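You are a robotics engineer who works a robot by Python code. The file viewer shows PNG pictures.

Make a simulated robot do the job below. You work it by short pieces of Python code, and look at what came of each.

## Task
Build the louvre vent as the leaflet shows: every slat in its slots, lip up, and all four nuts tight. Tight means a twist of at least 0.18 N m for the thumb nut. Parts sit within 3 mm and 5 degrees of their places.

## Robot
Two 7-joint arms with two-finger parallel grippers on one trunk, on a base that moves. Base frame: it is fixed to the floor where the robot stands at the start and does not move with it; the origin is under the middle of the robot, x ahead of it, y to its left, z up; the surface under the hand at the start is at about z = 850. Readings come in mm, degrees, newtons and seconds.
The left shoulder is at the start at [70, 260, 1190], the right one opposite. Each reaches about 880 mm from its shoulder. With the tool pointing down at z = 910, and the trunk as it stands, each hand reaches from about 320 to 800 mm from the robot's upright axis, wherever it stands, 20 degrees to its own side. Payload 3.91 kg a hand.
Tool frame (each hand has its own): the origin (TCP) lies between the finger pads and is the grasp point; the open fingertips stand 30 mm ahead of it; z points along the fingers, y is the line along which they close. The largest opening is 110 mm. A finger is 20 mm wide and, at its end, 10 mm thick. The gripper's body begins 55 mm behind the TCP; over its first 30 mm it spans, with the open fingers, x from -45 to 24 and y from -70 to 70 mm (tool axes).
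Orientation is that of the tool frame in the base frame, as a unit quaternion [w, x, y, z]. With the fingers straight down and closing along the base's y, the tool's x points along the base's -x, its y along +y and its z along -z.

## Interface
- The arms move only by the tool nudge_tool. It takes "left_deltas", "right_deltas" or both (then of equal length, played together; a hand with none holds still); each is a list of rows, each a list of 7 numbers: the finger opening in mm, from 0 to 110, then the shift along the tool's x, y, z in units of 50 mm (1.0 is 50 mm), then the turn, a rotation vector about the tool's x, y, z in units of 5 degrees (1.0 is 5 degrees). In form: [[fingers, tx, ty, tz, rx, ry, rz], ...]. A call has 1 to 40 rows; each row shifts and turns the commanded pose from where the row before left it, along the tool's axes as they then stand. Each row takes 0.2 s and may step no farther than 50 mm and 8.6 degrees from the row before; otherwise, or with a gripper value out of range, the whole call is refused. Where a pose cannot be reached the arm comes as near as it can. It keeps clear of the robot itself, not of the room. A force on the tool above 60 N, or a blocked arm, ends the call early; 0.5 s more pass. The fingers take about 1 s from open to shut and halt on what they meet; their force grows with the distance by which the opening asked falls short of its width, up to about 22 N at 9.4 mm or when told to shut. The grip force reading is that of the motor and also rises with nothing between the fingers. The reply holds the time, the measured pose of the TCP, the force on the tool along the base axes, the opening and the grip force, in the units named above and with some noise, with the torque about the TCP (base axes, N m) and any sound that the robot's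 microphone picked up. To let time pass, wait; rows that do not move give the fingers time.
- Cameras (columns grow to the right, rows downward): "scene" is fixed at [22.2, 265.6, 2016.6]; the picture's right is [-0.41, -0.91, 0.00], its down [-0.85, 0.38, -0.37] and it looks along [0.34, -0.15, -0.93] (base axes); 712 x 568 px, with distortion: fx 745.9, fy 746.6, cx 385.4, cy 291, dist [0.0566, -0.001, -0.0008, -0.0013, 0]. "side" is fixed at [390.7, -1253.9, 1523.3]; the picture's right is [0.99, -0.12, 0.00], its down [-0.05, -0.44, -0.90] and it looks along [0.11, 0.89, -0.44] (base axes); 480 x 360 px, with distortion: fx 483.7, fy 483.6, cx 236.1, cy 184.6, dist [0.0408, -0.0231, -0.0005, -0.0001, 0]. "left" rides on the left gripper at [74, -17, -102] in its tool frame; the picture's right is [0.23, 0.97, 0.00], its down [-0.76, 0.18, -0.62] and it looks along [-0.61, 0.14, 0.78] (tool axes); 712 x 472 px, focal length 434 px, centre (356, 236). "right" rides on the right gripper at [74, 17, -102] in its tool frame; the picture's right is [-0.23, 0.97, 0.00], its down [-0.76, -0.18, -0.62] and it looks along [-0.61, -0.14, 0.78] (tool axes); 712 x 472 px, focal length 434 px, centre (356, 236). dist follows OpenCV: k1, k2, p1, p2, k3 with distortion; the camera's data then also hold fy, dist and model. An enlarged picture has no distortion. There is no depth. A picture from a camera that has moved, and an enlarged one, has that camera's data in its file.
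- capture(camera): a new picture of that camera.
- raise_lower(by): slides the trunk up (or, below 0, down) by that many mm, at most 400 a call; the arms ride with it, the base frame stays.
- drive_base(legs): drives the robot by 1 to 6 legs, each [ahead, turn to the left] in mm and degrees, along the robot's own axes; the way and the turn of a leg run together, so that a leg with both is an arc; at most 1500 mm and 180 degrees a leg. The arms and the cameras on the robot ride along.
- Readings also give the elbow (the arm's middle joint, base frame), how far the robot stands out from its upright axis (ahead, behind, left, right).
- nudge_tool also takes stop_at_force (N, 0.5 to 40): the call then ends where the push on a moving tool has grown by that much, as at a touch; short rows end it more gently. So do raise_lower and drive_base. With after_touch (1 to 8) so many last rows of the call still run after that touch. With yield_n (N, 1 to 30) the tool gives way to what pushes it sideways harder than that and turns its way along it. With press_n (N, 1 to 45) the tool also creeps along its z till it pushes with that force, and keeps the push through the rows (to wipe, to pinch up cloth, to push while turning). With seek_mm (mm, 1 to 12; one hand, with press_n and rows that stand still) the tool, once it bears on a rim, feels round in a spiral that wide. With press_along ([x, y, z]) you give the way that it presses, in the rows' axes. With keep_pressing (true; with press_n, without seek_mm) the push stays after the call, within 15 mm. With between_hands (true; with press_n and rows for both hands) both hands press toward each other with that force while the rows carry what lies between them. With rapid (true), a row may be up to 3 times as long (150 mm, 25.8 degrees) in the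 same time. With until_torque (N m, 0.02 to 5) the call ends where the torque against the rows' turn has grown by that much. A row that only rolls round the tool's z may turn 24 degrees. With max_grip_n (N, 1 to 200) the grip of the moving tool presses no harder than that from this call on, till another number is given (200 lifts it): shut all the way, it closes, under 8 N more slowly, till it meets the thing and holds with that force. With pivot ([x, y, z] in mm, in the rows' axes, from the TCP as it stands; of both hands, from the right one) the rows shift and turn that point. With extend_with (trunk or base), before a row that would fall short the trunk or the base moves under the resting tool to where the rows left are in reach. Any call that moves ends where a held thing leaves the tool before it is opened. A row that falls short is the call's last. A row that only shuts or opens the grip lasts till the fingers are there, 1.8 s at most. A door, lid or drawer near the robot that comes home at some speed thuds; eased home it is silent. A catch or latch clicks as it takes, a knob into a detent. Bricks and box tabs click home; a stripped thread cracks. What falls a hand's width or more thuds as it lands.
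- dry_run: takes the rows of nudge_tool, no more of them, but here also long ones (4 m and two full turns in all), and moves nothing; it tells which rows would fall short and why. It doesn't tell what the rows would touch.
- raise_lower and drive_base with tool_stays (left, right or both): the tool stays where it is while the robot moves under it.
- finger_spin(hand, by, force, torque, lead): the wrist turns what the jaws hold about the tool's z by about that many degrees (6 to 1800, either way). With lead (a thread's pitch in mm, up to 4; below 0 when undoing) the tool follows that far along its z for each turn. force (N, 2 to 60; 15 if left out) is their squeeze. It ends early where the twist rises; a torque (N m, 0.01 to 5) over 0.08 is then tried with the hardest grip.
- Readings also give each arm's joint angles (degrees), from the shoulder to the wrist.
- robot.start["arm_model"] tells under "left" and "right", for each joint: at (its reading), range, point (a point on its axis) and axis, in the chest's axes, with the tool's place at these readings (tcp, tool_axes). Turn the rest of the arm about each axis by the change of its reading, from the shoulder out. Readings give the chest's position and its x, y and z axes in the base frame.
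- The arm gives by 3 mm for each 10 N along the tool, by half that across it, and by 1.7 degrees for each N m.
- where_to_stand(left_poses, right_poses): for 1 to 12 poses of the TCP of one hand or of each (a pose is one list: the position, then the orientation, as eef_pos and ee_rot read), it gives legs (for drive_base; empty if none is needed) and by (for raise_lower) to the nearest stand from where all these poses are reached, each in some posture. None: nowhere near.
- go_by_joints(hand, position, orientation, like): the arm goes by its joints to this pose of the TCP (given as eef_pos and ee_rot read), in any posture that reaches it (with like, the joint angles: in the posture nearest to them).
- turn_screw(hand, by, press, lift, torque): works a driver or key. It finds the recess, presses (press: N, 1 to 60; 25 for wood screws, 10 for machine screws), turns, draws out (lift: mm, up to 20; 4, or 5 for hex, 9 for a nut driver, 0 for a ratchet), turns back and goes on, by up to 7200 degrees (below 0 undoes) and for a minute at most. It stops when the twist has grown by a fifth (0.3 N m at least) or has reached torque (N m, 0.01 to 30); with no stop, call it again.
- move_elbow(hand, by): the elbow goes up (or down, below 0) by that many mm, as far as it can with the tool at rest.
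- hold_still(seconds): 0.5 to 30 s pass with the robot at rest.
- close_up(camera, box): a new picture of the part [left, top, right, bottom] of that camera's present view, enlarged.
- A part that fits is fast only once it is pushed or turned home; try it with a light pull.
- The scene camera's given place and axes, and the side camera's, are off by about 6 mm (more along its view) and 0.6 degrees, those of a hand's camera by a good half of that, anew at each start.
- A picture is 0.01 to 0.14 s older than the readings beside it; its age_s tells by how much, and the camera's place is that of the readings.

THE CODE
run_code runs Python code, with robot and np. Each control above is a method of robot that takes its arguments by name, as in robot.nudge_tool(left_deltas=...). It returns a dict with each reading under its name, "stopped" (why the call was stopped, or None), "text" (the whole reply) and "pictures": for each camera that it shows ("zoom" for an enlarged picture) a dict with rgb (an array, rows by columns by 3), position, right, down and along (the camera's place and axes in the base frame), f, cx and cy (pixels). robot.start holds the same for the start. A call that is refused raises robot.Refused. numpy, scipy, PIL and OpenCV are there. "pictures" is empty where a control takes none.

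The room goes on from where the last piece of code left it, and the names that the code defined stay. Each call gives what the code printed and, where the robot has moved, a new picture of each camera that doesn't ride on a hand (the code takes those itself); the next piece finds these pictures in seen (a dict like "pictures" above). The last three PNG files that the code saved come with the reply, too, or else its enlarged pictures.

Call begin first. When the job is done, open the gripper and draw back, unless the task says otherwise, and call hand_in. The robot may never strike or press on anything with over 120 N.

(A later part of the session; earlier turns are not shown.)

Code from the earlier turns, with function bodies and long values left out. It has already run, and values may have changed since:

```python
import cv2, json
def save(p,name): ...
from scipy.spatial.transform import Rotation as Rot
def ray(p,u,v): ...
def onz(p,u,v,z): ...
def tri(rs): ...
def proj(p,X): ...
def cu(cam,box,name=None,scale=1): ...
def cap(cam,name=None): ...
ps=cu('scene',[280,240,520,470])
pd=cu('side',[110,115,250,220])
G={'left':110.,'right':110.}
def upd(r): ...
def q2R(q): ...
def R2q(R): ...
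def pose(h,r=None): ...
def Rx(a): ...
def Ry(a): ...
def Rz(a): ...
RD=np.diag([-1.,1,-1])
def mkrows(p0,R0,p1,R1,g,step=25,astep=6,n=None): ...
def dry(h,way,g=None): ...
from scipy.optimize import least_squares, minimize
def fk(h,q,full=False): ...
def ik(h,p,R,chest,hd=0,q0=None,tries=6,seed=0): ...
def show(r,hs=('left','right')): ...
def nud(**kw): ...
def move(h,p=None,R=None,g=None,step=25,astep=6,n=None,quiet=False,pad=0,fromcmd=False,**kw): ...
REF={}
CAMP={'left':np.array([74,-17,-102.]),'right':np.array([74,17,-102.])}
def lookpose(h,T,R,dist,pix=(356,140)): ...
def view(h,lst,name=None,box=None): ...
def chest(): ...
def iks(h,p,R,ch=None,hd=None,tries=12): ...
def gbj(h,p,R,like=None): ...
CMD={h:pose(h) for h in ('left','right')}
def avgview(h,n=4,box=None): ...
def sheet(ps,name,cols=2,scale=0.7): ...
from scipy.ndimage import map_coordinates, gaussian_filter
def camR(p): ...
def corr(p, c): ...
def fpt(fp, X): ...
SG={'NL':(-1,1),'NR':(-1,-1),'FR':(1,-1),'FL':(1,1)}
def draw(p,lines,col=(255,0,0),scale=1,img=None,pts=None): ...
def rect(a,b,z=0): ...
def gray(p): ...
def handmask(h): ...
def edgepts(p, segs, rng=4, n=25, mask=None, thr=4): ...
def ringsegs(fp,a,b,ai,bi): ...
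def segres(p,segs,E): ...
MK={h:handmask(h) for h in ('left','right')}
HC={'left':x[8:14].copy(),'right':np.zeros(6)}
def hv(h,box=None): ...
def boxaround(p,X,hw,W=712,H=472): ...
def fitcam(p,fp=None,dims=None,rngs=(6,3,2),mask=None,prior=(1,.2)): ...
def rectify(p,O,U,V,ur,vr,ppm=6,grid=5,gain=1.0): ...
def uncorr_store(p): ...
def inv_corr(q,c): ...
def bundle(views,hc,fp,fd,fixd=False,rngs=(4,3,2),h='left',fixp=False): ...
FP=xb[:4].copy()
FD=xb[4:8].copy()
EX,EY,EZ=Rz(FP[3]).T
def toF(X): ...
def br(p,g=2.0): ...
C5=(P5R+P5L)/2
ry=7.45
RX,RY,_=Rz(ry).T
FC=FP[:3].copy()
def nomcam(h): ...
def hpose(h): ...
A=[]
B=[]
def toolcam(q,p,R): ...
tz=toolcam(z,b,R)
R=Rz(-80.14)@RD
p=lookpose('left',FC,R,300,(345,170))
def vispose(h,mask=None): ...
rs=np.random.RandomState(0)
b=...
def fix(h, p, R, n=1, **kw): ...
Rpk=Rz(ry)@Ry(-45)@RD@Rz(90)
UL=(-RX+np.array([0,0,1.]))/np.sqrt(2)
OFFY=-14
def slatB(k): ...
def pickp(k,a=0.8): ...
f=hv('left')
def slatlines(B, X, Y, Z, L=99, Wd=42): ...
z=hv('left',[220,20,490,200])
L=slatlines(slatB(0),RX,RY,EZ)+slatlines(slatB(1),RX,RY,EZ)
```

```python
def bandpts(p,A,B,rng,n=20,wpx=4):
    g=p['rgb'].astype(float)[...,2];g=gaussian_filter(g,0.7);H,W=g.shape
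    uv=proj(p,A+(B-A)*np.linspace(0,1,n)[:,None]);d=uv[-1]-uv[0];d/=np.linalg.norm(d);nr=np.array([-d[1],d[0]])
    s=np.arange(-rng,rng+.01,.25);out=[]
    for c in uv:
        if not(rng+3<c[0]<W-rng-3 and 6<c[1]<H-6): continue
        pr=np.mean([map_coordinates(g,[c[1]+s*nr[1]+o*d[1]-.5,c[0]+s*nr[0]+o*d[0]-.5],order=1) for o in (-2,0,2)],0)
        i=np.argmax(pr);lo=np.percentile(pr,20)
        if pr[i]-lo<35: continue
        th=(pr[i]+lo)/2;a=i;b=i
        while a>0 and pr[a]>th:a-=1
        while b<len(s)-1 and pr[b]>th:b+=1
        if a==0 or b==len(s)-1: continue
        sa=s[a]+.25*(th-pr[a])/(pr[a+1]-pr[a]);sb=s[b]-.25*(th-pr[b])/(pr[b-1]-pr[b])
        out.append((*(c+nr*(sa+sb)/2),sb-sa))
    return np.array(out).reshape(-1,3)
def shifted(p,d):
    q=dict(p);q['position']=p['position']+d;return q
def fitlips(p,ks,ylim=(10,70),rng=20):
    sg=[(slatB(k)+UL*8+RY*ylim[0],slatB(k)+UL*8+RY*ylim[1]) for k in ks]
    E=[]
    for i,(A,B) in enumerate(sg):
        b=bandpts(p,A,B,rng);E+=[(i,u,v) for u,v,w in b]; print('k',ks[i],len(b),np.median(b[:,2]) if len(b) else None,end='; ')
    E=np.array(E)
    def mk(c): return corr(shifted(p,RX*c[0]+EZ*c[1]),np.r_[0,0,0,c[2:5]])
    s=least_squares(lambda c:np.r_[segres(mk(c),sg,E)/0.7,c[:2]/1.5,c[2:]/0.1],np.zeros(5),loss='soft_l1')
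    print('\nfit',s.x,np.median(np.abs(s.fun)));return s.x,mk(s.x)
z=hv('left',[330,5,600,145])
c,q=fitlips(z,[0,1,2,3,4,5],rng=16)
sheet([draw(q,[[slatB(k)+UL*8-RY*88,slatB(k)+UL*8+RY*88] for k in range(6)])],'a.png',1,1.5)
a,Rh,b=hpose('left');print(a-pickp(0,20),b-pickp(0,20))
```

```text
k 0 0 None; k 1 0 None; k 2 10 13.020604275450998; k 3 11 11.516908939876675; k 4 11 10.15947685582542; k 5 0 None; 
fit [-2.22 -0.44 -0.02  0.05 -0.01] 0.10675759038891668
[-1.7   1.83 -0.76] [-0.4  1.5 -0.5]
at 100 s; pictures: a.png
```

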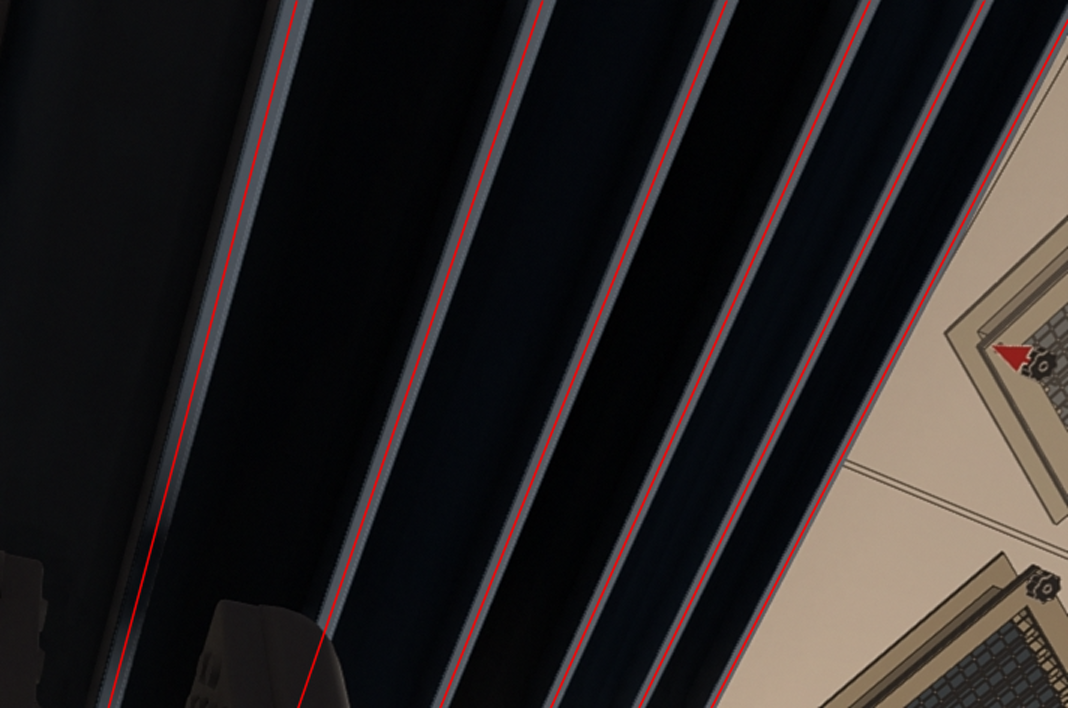

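```python
def bandpts(p,A,B,rng,n=20,thr=20):
    g=p['rgb'].astype(float)[...,2];g=gaussian_filter(g,0.9);H,W=g.shape
    uv=proj(p,A+(B-A)*np.linspace(0,1,n)[:,None]);d=uv[-1]-uv[0];d/=np.linalg.norm(d);nr=np.array([-d[1],d[0]])
    s=np.arange(-rng,rng+.01,.25);out=[]
    for c in uv:
        if not(rng+3<c[0]<W-rng-3 and 8<c[1]<H-8): continue
        pr=np.mean([map_coordinates(g,[c[1]+s*nr[1]+o*d[1]-.5,c[0]+s*nr[0]+o*d[0]-.5],order=1) for o in (-2,0,2)],0)
        i=np.argmax(pr);lo=np.percentile(pr,20)
        if pr[i]-lo<thr: continue
        th=(pr[i]+lo)/2;a=i;b=i
        while a>0 and pr[a]>th:a-=1
        while b<len(s)-1 and pr[b]>th:b+=1
        if a==0 or b==len(s)-1: continue
        sa=s[a]+.25*(th-pr[a])/(pr[a+1]-pr[a]);sb=s[b]-.25*(th-pr[b])/(pr[b-1]-pr[b])
        out.append((*(c+nr*(sa+sb)/2),sb-sa))
    return np.array(out).reshape(-1,3)
def toolfrom(q,h):
    q=inv_corr(q,HC[h]); R=camR(q)@nomcam(h).T; U,_,Vt=np.linalg.svd(R);R=U@Vt
    return q['position']-R@CAMP[h],R
c,q=fitlips(z,[0,1,2,3,4],ylim=(0,40),rng=28)
pt,Rt=toolfrom(q,'left');print(pt-pickp(0,20))
CMD['left']=(pt,Rt)
move('left',pickp(0,5),Rpk,fromcmd=True,step=5,pad=3)
z=hv('left',[300,5,570,185])
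c,q=fitlips(z,[0,1,2,3,4],ylim=(0,40),rng=28)
pt,Rt=toolfrom(q,'left');print((pt-pickp(0,5))@Rpk)
sheet([draw(dict(q,rgb=br(q)),[[slatB(k)+UL*8-RY*88,slatB(k)+UL*8+RY*88] for k in range(6)])],'a.png',1,1.5)
```

```text
k 0 19 18.053156868071436; k 1 19 15.009432461257756; k 2 20 13.034392967000308; k 3 20 11.486989039197125; k 4 20 10.116560397360272; 
fit [-2.53 -0.25 -0.03  0.06 -0.07] 0.05272342049041003
[-2.84  1.16 -0.62]
left [196.2 336.2 922.9] rv [ 36.83 -32.48 -77.75] F [0.6, -0.4, -0.7] M [-0.03, 0.0, -0.05] w 13.7 0.0 q [  39.   69. -120.  114.   49.  -44.  -16.]
{'left_mean force': [0.21, -0.1, 0.03], 'right_mean force': [-0.14, 0.32, -0.18], "left joints allow a turn about the tool's z of": [160.0, -190.0]}
   err [ 1.78 -0.94  1.45] [-0.14 -0.18  0.12]
k 0 7 18.38724173852551; k 1 18 16.149231722709004; k 2 19 13.71129555447057; k 3 19 12.153736293389786; k 4 11 10.296384002270177; 
fit [-2.31 -0.73  0.01 -0.04  0.02] 0.034550763883347865
[-1.35  0.75 -1.59]
at 102 s; pictures: scene, side, a.png
```

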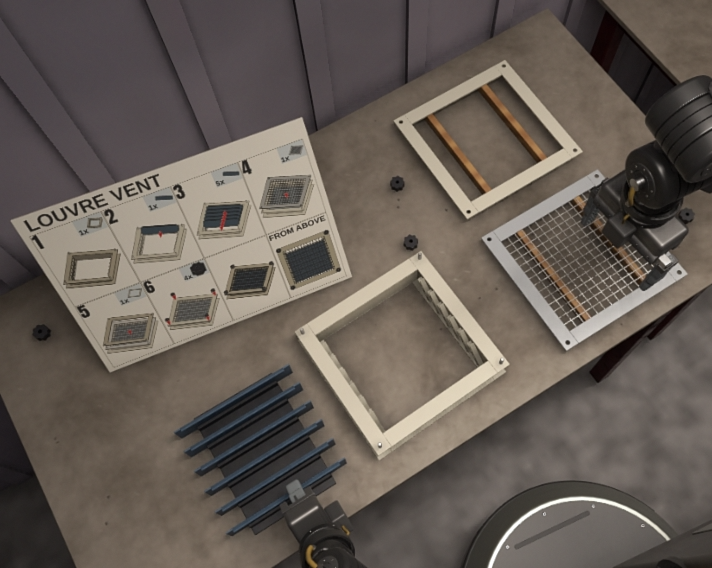

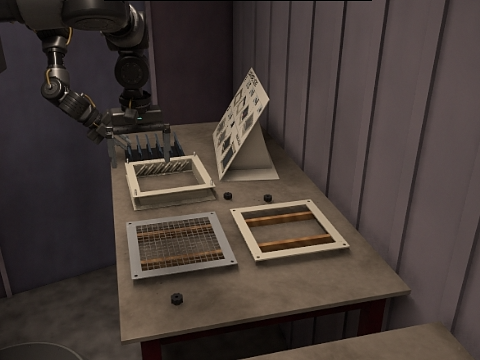

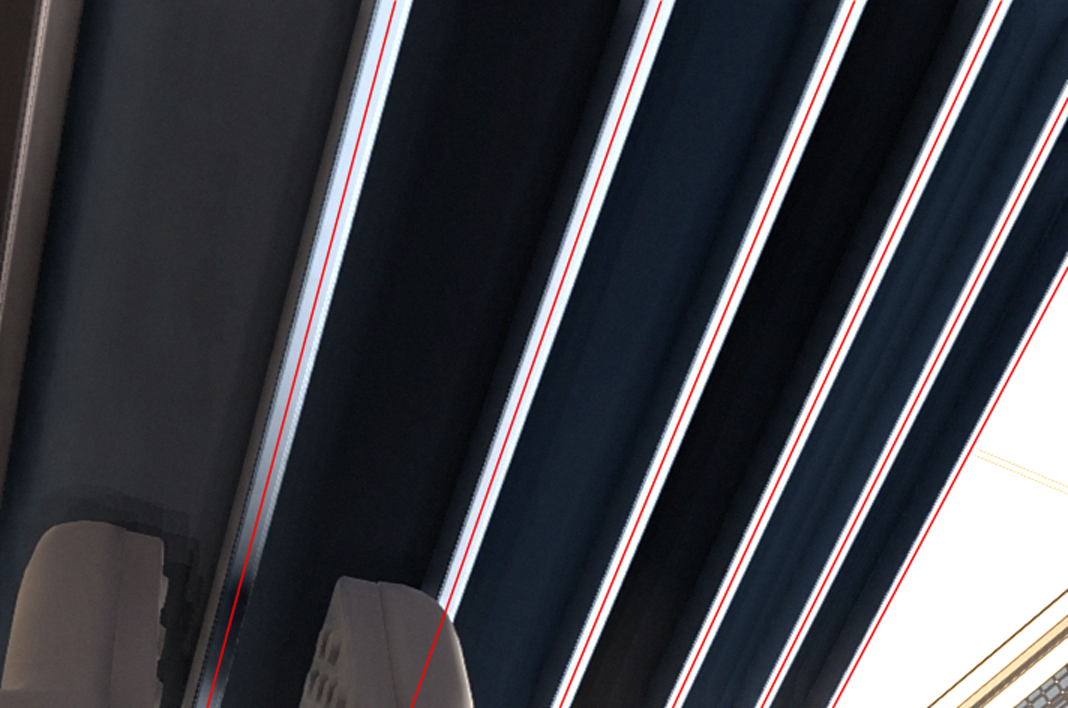

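```python
def servo_pick(k,a,ks,n=1):
    for i in range(n):
        z=hv('left',[300,5,570,185])
        c,q=fitlips(z,ks,ylim=(0,40),rng=28)
        pt,Rt=toolfrom(q,'left');e=(pt-pickp(k,a))@Rpk-[0,0.3,0];print('tool err',e,np.degrees(Rot.from_matrix(Rpk.T@Rt).as_rotvec()))
    return e,q
def tmove(h,d,rot=(0,0,0),n=1,pad=3,g=None,**kw):
    if g is not None: G[h]=g
    rows=[[float(G[h])]+[float(a)/50/n for a in d]+[float(a)/5/n for a in rot]]*n+[[float(G[h]),0,0,0,0,0,0]]*pad
    r=nud(**{h+'_deltas':rows},**kw)
    p,R=CMD[h]; CMD[h]=(p+R@np.array(d,float),R@Rot.from_rotvec(np.radians(rot)).as_matrix())
    if r['stopped']: CMD[h]=pose(h); print('STOPPED',r['stopped'])
    return r
e,q=servo_pick(0,1.5,[0,1,2,3,4])
r=tmove('left',[0,-e[1],-e[2]],n=2)
e,q=servo_pick(0,1.5,[0,1,2,3,4]);print(r['left_mean force'])
sheet([br(q)],'a.png',1,1)
```

```text
k 0 7 18.39498605943906; k 1 18 16.125369621414; k 2 19 13.72838436528463; k 3 19 12.110061442116503; k 4 11 10.303504234272134; 
fit [-2.31 -0.73  0.01 -0.04  0.02] 0.03302579987439864
tool err [-1.35  0.45 -5.09] [-0.17 -0.18 -0.24]
k 0 12 19.20305391512893; k 1 19 16.589189442421453; k 2 20 13.960468863566167; k 3 20 12.284141588554364; k 4 9 10.371743562177205; 
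fit [-2.15 -0.54  0.02 -0.06  0.02] 0.043840287995006326
tool err [-0.3 -0.4 -0. ] [-0.18 -0.13 -0.29]
[-0.21, 0.34, -0.1]
at 103 s; pictures: scene, side, a.png
```

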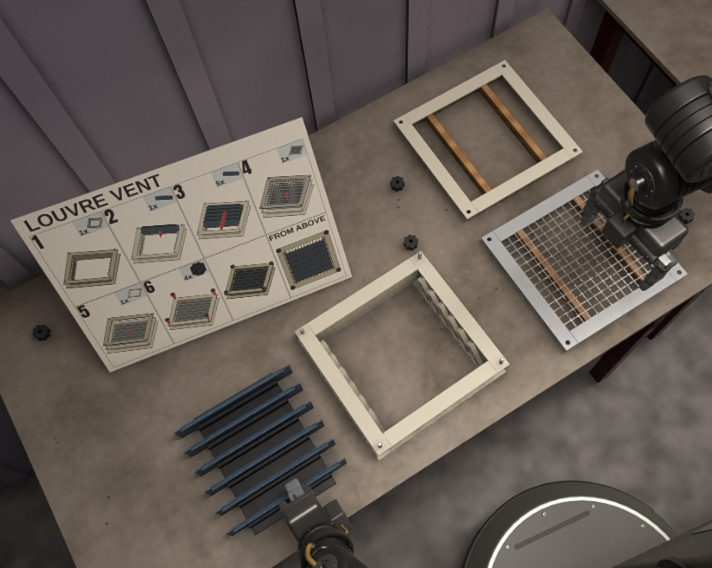

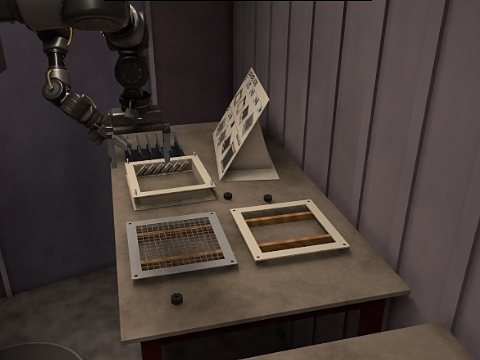

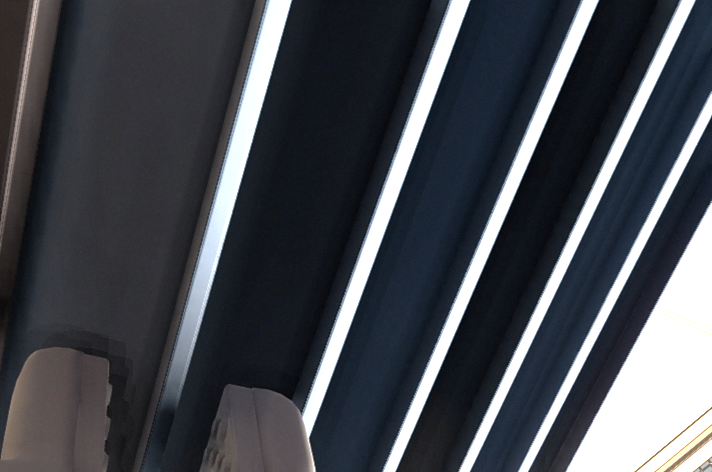

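```python
def grip(h,g,pad=3,**kw):
    G[h]=g
    r=nud(**{h+'_deltas':[[float(g),0,0,0,0,0,0]]*(1+pad)},**kw)
    print('grip',h,r[h+'_gripper_width'],r[h+'_finger_force'],r.get(h+'_mean force'),r[h+'_moment'],r['stopped'],{k:v for k,v in r.items() if 'sound' in k or 'hear' in k});return r
z0=hv('left',[230,5,500,185])
grip('left',6);r=grip('left',0,pad=4)
z=hv('left',[230,5,500,185]);f=hv('left')
sheet([br(z0),br(z),br(f,1.5)],'a.png',2,1)
```

```text
grip left 5.5 0.1 [0.11, 0.13, -0.11] [-0.04, 0.0, -0.01] None {}
grip left 1.9 22.3 [-0.78, -0.02, 0.27] [0.04, 0.05, -0.01] None {}
at 106 s; pictures: scene, side, a.png
```

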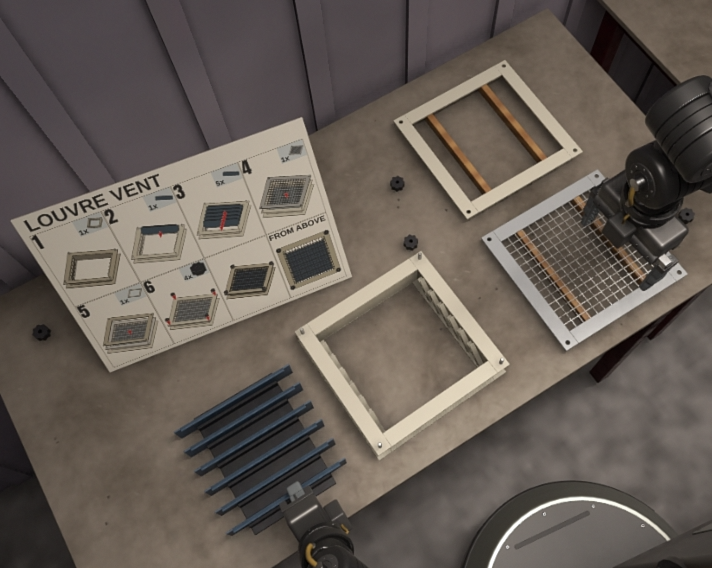

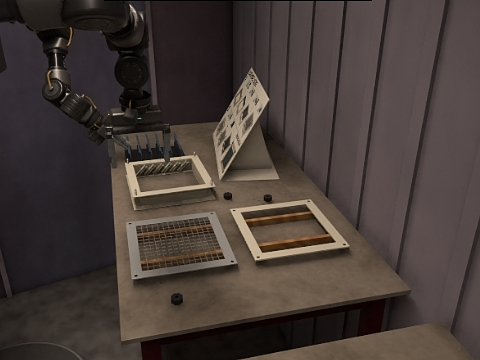

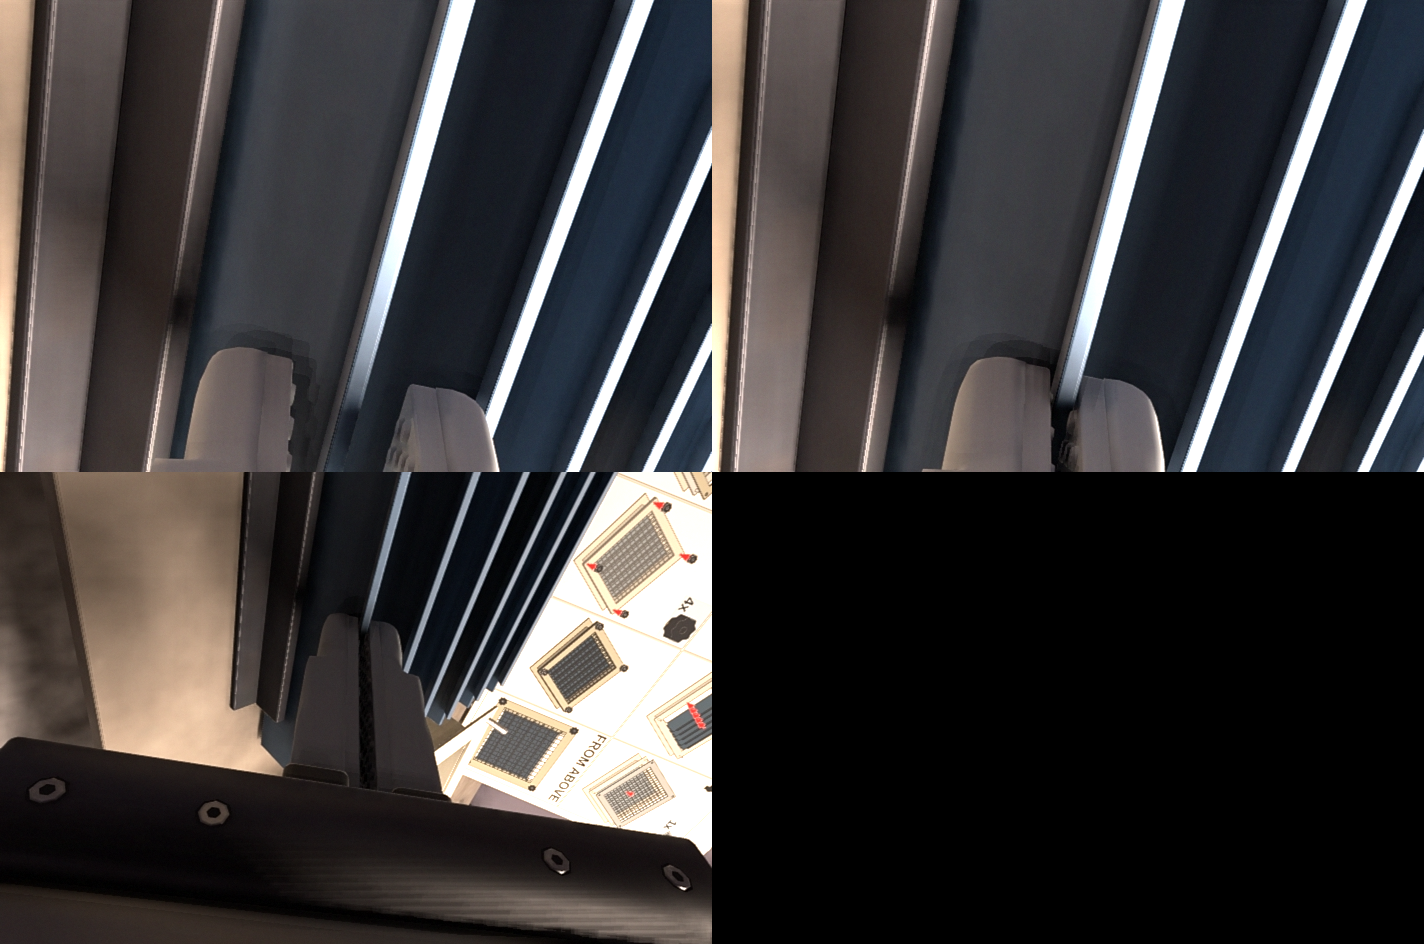

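```python
def wmove(h,d,n=1,**kw):
    return tmove(h,CMD[h][1].T@np.array(d,float),n=n,**kw)
CMD['left']=(pickp(0,1.5),Rpk)
r=wmove('left',[0,0,20],n=5);print(r['left_mean force'],r['left_gripper_width'])
r=wmove('left',[0,0,60],n=4);print(r['left_mean force'],r['left_gripper_width'])
f1=hv('left')
Rpl=Rz(FP[3])@RD@Rz(90)
r=move('left',[290,300,1020],Rpl,step=20,astep=5,pad=3)
f2=hv('left')
# nominal slat in tool axes
def slat_tool(s):
    # s: dx,dy,dz of lip base B; turns about tool x,y,z (deg)
    Rs=Rot.from_rotvec(np.radians(s[3:6])).as_matrix()
    B=np.array([-OFFY,-0.3,31.5])+s[:3]
    X=Rs@np.array([0,1,1])/np.sqrt(2);Z=Rs@np.array([0,1,-1])/np.sqrt(2);Y=Rs@np.array([1.,0,0])
    return B,X,Y,Z
def tcam(p,h='left'):
    # the picture's camera in tool axes (calibrated mount)
    M=nomcam(h);q=dict(p);q['position']=CAMP[h].copy();q['right'],q['down'],q['along']=M.T
    return corr(q,HC[h])
L=slatlines(*slat_tool(np.zeros(6)))
z=hv('left',[200,190,350,290]);z2=hv('left',[240,5,450,145])
sheet([draw(tcam(dict(f1,rgb=br(f1,1.3))),L),draw(tcam(dict(f2,rgb=br(f2,1.3))),L),draw(tcam(dict(z,rgb=br(z,1.3))),L),draw(tcam(dict(z2,rgb=br(z2,1.3))),L)],'a.png',2,1)
```

```text
[0.05, -0.14, -0.73] 1.9
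[-0.21, -0.09, -0.71] 1.9
left [ 288.   298.9 1022.3] rv [ -0.12  -0.37 -80.02] F [0.1, -0.5, -1.2] M [-0.01, 0.0, -0.02] w 2.0 21.6 q [  84.   57. -108.  104.  -68.   -9.   57.]
{'left_mean force': [-0.11, -0.01, -0.36], 'right_mean force': [0.36, -0.01, -0.1], "left joints allow a turn about the tool's z of": [230.0, -120.0]}
   err [-2.  -1.1  2.3] [-0.31 -0.19  0.12]
at 111 s; pictures: scene, side, a.png
```

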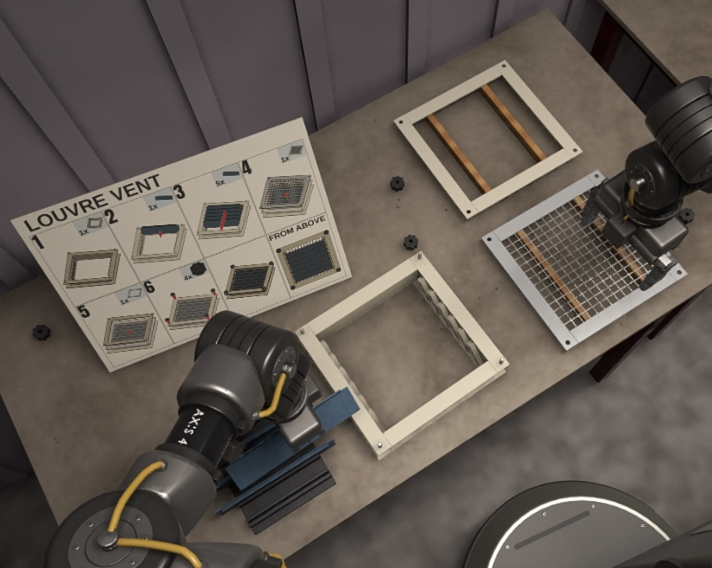

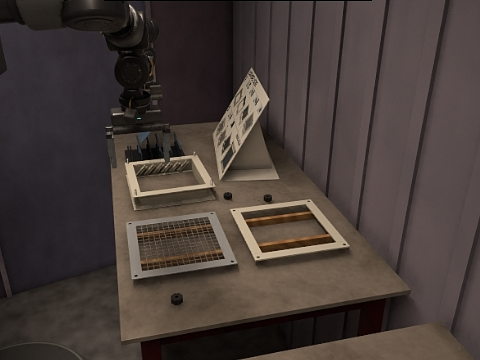

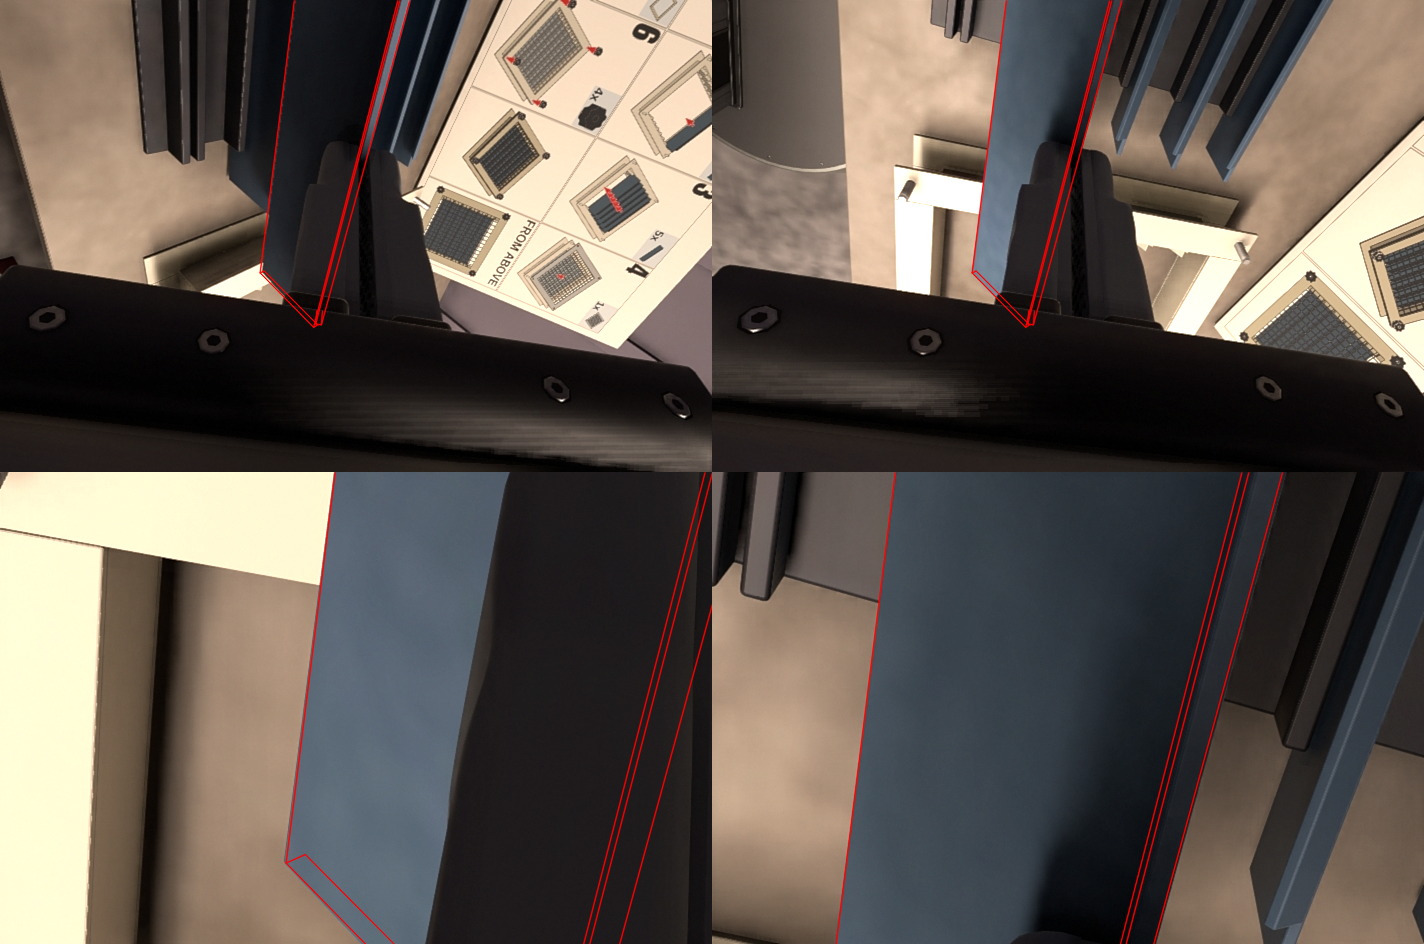

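```python
SD=(EX+EZ)/np.sqrt(2)   # up the slot
def placep(k,zE,s=np.zeros(6)):
    E=fpt(FP,[86.8-27*k+zE,0,zE])[0]
    B,X,Y,Z=slat_tool(s); Et=B-Z*42
    return E-Rpl@Et
def closedmask():
    m=np.ones((472,712),np.uint8)
    for P in ([(0,258),(712,358),(712,472),(0,472)],[(286,0),(414,0),(385,135),(405,150),(430,200),(455,325),(270,305),(252,275)]):
        cv2.fillPoly(m,[np.array(P,np.int32)],0)
    return m
MC=closedmask()
move('left',placep(0,45),Rpl,step=25,quiet=True)
fix('left',placep(0,14),Rpl,pad=3,step=10)
def seeframe(h='left',mask=None,prior=(2,.15),rngs=(7,4,2)):
    f=hv(h); c,e,n=fitcam(f,mask=MC if mask is None else mask,prior=prior,rngs=rngs); q=corr(f,c)
    pt,Rt=toolfrom(q,h); return q,c,pt,Rt,e,n
q,c,pt,Rt,e,n=seeframe();print(c,e,n,(pt-placep(0,14))@Rz(FP[3]),np.degrees(Rot.from_matrix(Rt@Rpl.T).as_rotvec()))
def slotlines(k,side):
    o=-27*k;out=[]
    for y in (92.2*side,100*side):
        out.append(fpt(FP,[[77.6+o,y,-3.1],[75.1+o,y,-9],[47.6+o,y,-36.4]]))
        out.append(fpt(FP,[[83.8+o,y,-9.3],[78+o,y,-11.7],[50.4+o,y,-39.2]]))
    out.append(fpt(FP,[[77.6+o,92.2*side,-3.1],[77.6+o,100*side,-3.1]]));out.append(fpt(FP,[[83.8+o,92.2*side,-9.3],[83.8+o,100*side,-9.3]]))
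    return out
z=corr(hv('left',[200,190,350,290]),c)
L=[s[:2] for s in ringsegs(FP,*FD)]+slotlines(0,-1)+slotlines(1,-1)
sheet([draw(q,L),draw(z,L)],'a.png',2,1)
```

```text
left [482.8 120.7 968.1] rv [ -0.37   0.25 -80.34] F [-0.1, -0.3, -0.9] M [0.01, -0.03, -0.01] w 1.9 22.3 q [  78.    9. -111.   35.  -66.   12.   41.]
{'left_mean force': [0.26, 0.15, -0.79], 'right_mean force': [-0.02, -0.08, -0.1], "left joints allow a turn about the tool's z of": [240.0, -160.0]}
   err [-0.02  3.79 -1.03] [-0.12  0.4  -0.2 ]
[ 0.39 -0.21 -0.06  0.    0.04 -0.01] 0.04218593385307656 78 [ 1.52  4.51 -1.46] [-0.12  0.4  -0.2 ]
at 116 s; pictures: scene, side, a.png
```

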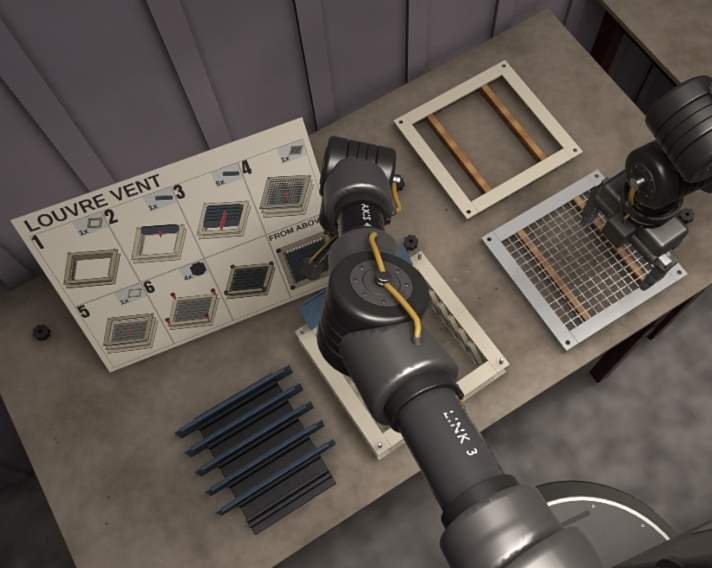

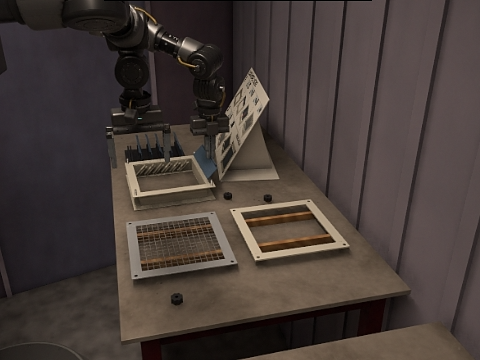

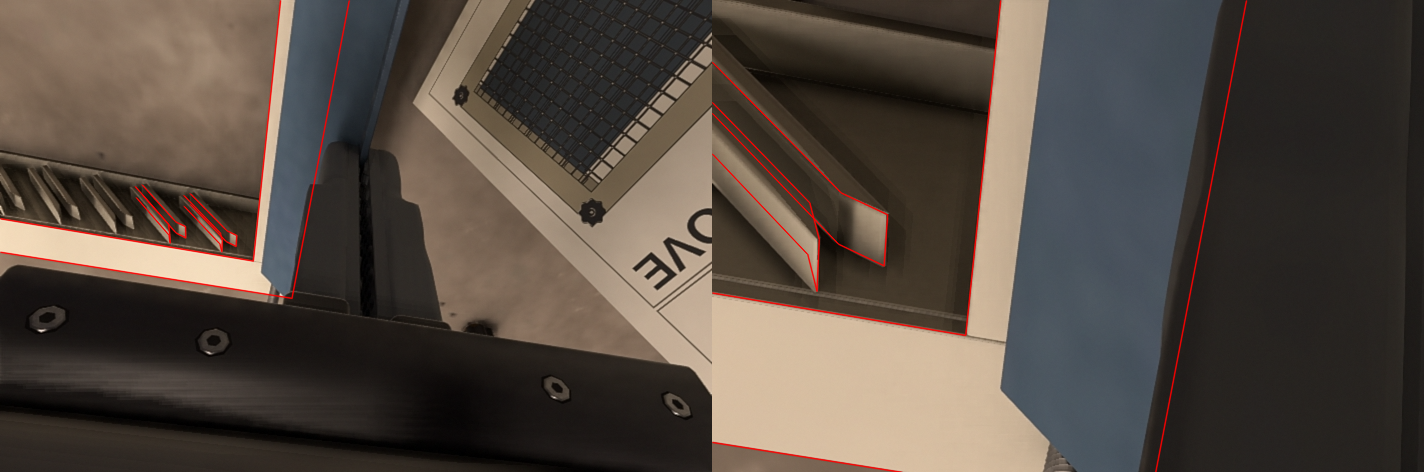

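```python
# calibrate the fixed cameras on the frame
def pnp_init(p,uvs,Xs):
    s=least_squares(lambda c:np.r_[(proj(corr(p,c),np.array(Xs))-np.array(uvs)).ravel(),c[:3]/6,c[3:]/.6],np.zeros(6));return s.x
cF={k:fpt(FP,[SG[k][0]*FD[0],SG[k][1]*FD[1],0])[0] for k in SG}
c0=pnp_init(ps,[(305,537),(629,308),(94,227)],[cF['NL'],cF['NR'],cF['FL']])
def fitfixed(p,c0,rngs=(8,4,2)):
    sg=ringsegs(FP,*FD);c=c0.copy()
    for rng in rngs:
        E=edgepts(corr(p,c),sg,rng,n=40,thr=2)
        s=least_squares(lambda c:np.r_[segres(corr(p,c),sg,E)*2,c[:3]/6,c[3:]/.6],c,loss='soft_l1',f_scale=1);c=s.x
    print(c,np.median(np.abs(s.fun))/2,len(E));return c
HC['scene']=fitfixed(REF['frame'],c0)
c0=pnp_init(pd,[(52,164),(78,281),(298,138),(361,244)],[cF['NL'],cF['NR'],cF['FL'],cF['FR']])
HC['side']=fitfixed(REF['sframe'],c0,(4,3,2))
def fixedview(cam,X,hw):
    f=corr(REF[cam],HC[cam]);H,W=f['rgb'].shape[:2]
    return corr(cu(cam,boxaround(f,X,hw,W,H)),HC[cam])
def align(k,zE,s=np.zeros(6),tol=0.35,maxit=4,step=8):
    for i in range(maxit+1):
        q,c,pt,Rt,e,n=seeframe()
        B,X,Y,Z=slat_tool(s)
        Em=pt+Rt@(B-Z*42); Et=fpt(FP,[86.8-27*k+zE,0,zE])[0]
        er=(Em-Et)@Rz(FP[3]); ea=np.degrees(Rot.from_matrix(Rt@Rpl.T).as_rotvec())@Rz(FP[3])
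        print('edge err',er,'ang',ea,'fit',c[:3],round(e,2),n)
        if (abs(er[1])<tol and abs(er[0]-er[2])<1 and abs(er[2])<1.5 and abs(ea[0])<.2 and abs(ea[2])<.2) or i==maxit: break
        CMD['left']=(pt,Rt); r=move('left',placep(k,zE,s),Rpl,fromcmd=True,step=step,pad=3,quiet=True)
    return q,c,pt,Rt
def worldslat(pt,Rt,s=np.zeros(6)):
    B,X,Y,Z=slat_tool(s);return slatlines(pt+Rt@B,Rt@X,Rt@Y,Rt@Z)
q,c,pt,Rt=align(0,5)
Ls=worldslat(pt,Rt);Lf=[s[:2] for s in ringsegs(FP,*FD)]
zs=fixedview('scene',fpt(FP,[92,99,10]),45); zd=fixedview('side',fpt(FP,[92,-60,5]),40)
z=corr(hv('left',[200,190,350,290]),c)
sheet([draw(zs,Ls+Lf),draw(zd,Ls+Lf+slotlines(0,1),scale=1.48),draw(z,Ls+Lf+slotlines(0,-1)),br(zs,1.3)],'a.png',2,1)
```

```text
[ 0.09 -4.09 -0.64  0.35 -0.72  0.79] 0.19384836617880552 320
[ 1.88 -0.23 -0.77 -0.11  0.1  -0.09] 0.14621505287438463 319
edge err [10.12  4.53  7.72] ang [-0.05  0.41 -0.2 ] fit [ 0.38 -0.21 -0.02] 0.05 78
edge err [-1.24 -1.69 -0.31] ang [-0.4  -0.02  0.3 ] fit [ 0.25 -1.71 -0.34] 0.04 47
edge err [-0.22  0.45 -0.51] ang [-0.05 -0.29 -0.14] fit [ 0.06 -0.38  0.04] 0.07 27
edge err [-0.17  1.25  1.22] ang [ 0.31  0.13 -0.21] fit [-0.01  0.05 -0.01] 0.03 28
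edge err [ 1.46 -0.81  0.73] ang [0.28 0.13 0.22] fit [-0.07  0.82 -0.4 ] 0.06 36
at 120 s; pictures: scene, side, a.png
```

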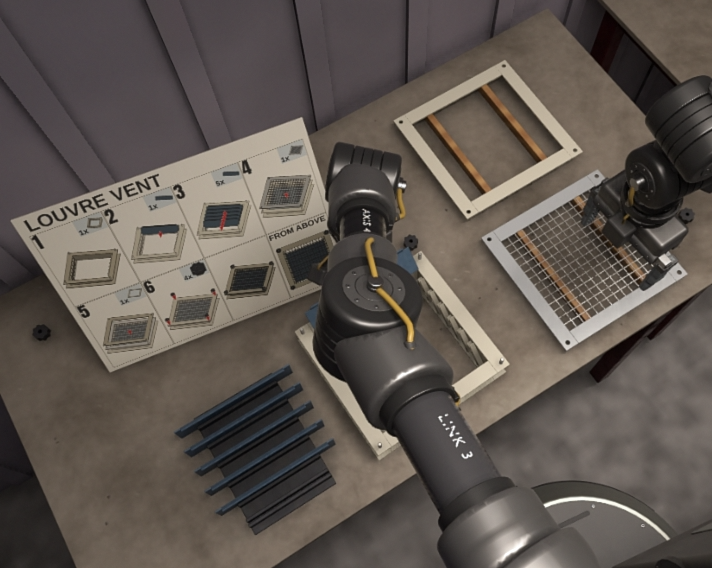

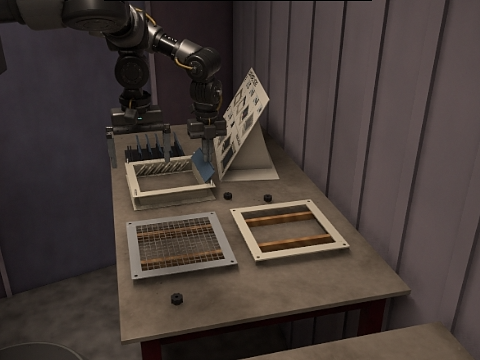

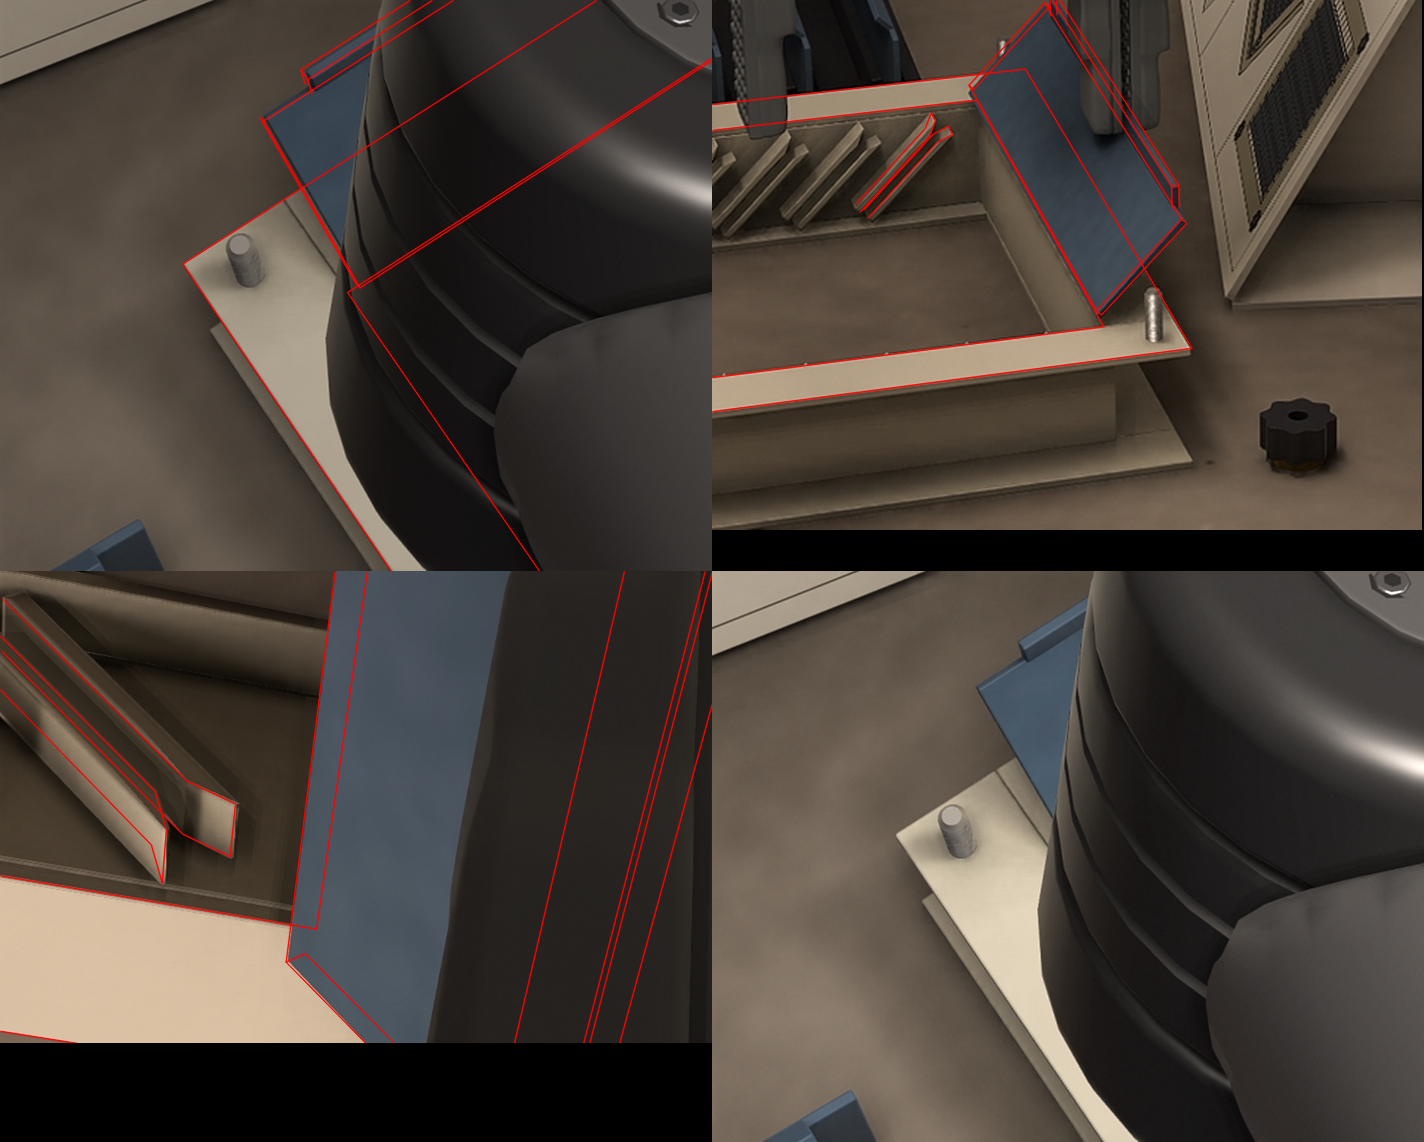

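```python
def edgeerr(k,zE,s=np.zeros(6)):
    q,c,pt,Rt,e,n=seeframe()
    B,X,Y,Z=slat_tool(s)
    Em=pt+Rt@(B-Z*42); Et=fpt(FP,[86.8-27*k+zE,0,zE])[0]
    er=(Em-Et)@Rz(FP[3]); ea=np.degrees(Rot.from_matrix(Rt@Rpl.T).as_rotvec())@Rz(FP[3])
    print('edge err',er,'ang',ea,'fit',c[:3],round(e,2),n)
    return er,ea,q,c,pt,Rt
def fmove(d,h='left',**kw): return tmove(h,Rpl.T@Rz(FP[3])@np.array(d,float),**kw)
for i in range(3):
    er,ea,q,c,pt,Rt=edgeerr(0,2.5)
    if abs(er[1])<.25 and abs(er[0]-er[2])<.8 and abs(er[2])<1: break
    r=fmove(-er);print(r['left_mean force'])
else: er,ea,q,c,pt,Rt=edgeerr(0,2.5)
def overl(k,pt,Rt,c,s=np.zeros(6),name='a.png'):
    Ls=worldslat(pt,Rt,s);Lf=[a[:2] for a in ringsegs(FP,*FD)]
    x=90-27*k
    zs=fixedview('scene',fpt(FP,[x,99,5]),45); zr=fixedview('scene',fpt(FP,[x,-99,5]),45); zd=fixedview('side',fpt(FP,[x,0,0]),40)
    z=corr(hv('left',[200,190,350,290]),c)
    sheet([draw(zs,Ls+Lf),draw(zr,Ls+Lf),draw(z,Ls+Lf+slotlines(k,-1)),draw(zd,Ls+Lf+slotlines(k,1),scale=1.48)],name,2,1)
overl(0,pt,Rt,c)
```

```text
edge err [ 3.96 -0.82  3.23] ang [0.28 0.13 0.22] fit [-0.07  0.82 -0.39] 0.05 36
[-0.27, 0.14, -0.42]
edge err [-0.86 -0.29 -0.31] ang [0.21 0.14 0.24] fit [-0.02  0.15 -0.02] 0.02 28
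[0.02, -0.07, -0.42]
edge err [-0.64 -0.19  0.23] ang [0.2  0.14 0.24] fit [-0.03  0.2  -0.02] 0.02 28
[0.04, -0.11, -0.7]
edge err [ 1.06  0.28 -0.48] ang [0.21 0.1  0.27] fit [ 0.12 -0.8   0.08] 0.02 27
at 123 s; pictures: scene, side, a.png
```

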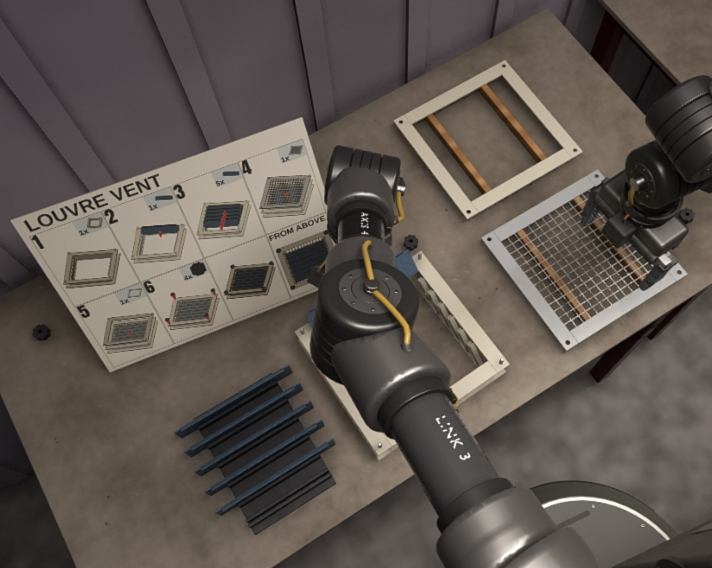

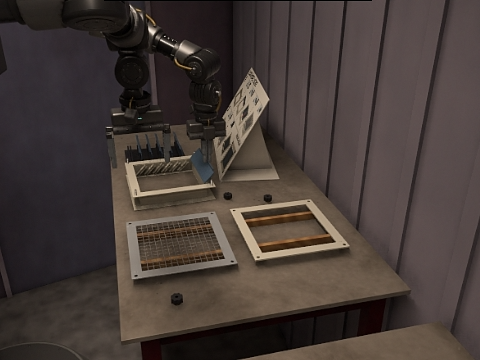

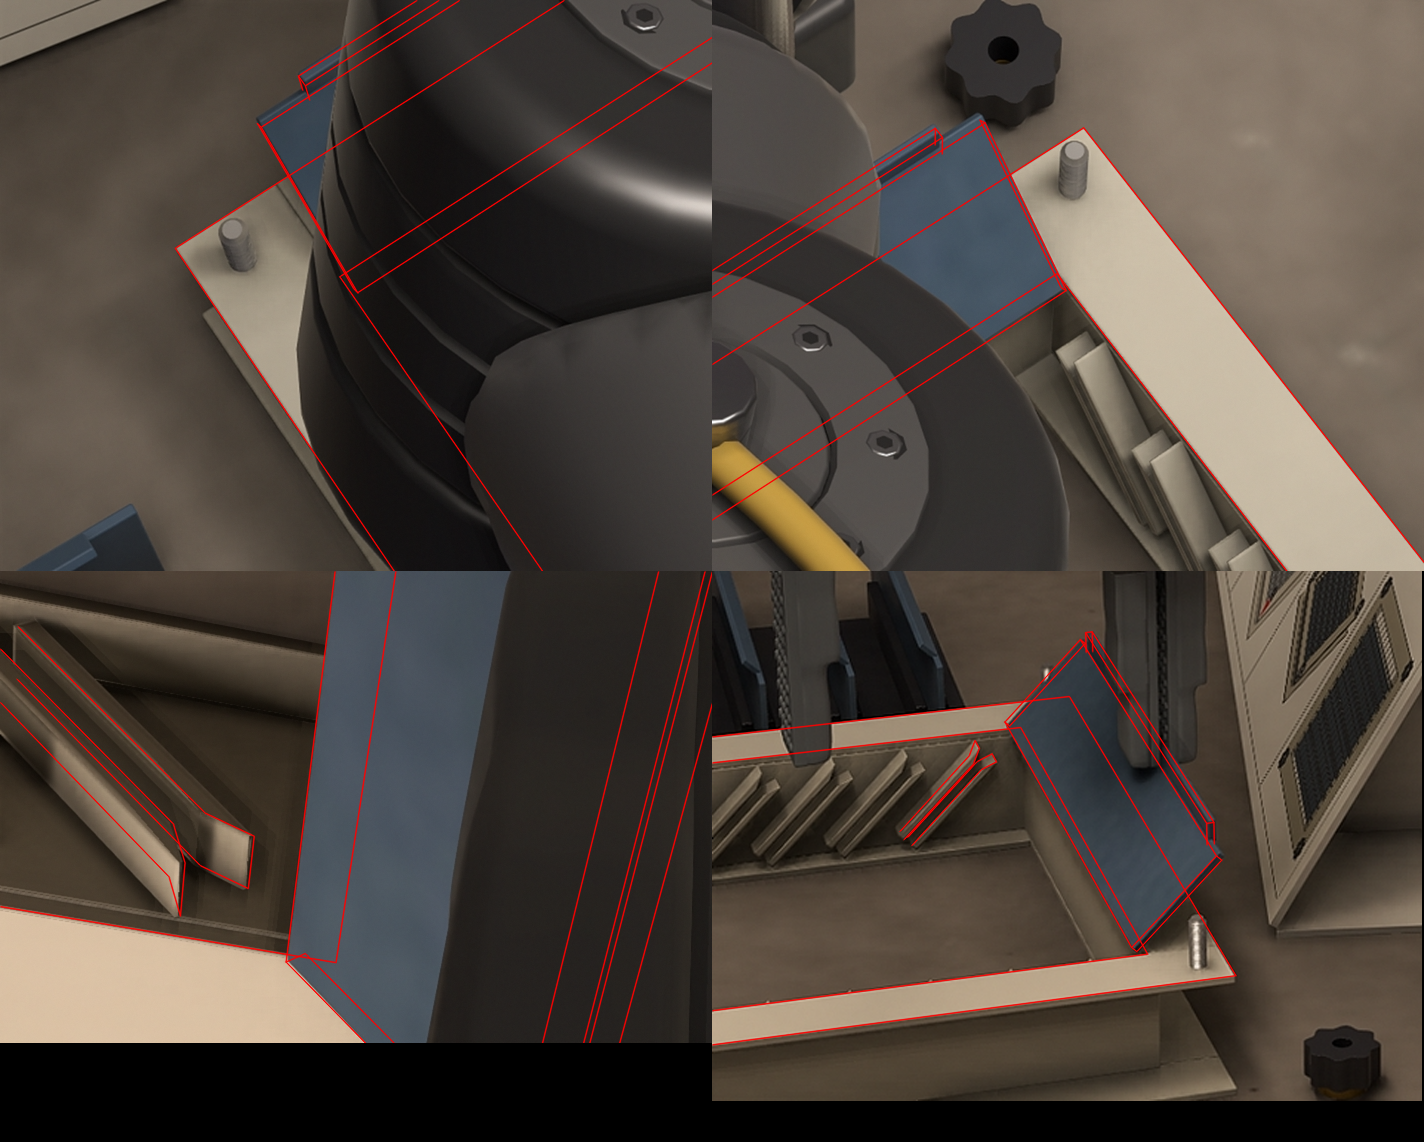

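```python
r=fmove(np.array([-1.1,-0.1,0.3])+np.array([-7.5,0,-7.5]),n=5,stop_at_force=3);print(r.get('left_mean force'),r['left_contact_force'],r['left_moment'])
er,ea,q,c,pt,Rt=edgeerr(0,-5)
overl(0,pt,Rt,c)
```

```text
[0.09, -0.1, -0.7] [-0.1, -0.8, -0.6] [-0.05, 0.0, 0.0]
edge err [ 1.06 -0.73 -0.72] ang [0.25 0.11 0.3 ] fit [ 0.16 -1.37  0.14] 0.05 27
at 125 s; pictures: scene, side, a.png
```

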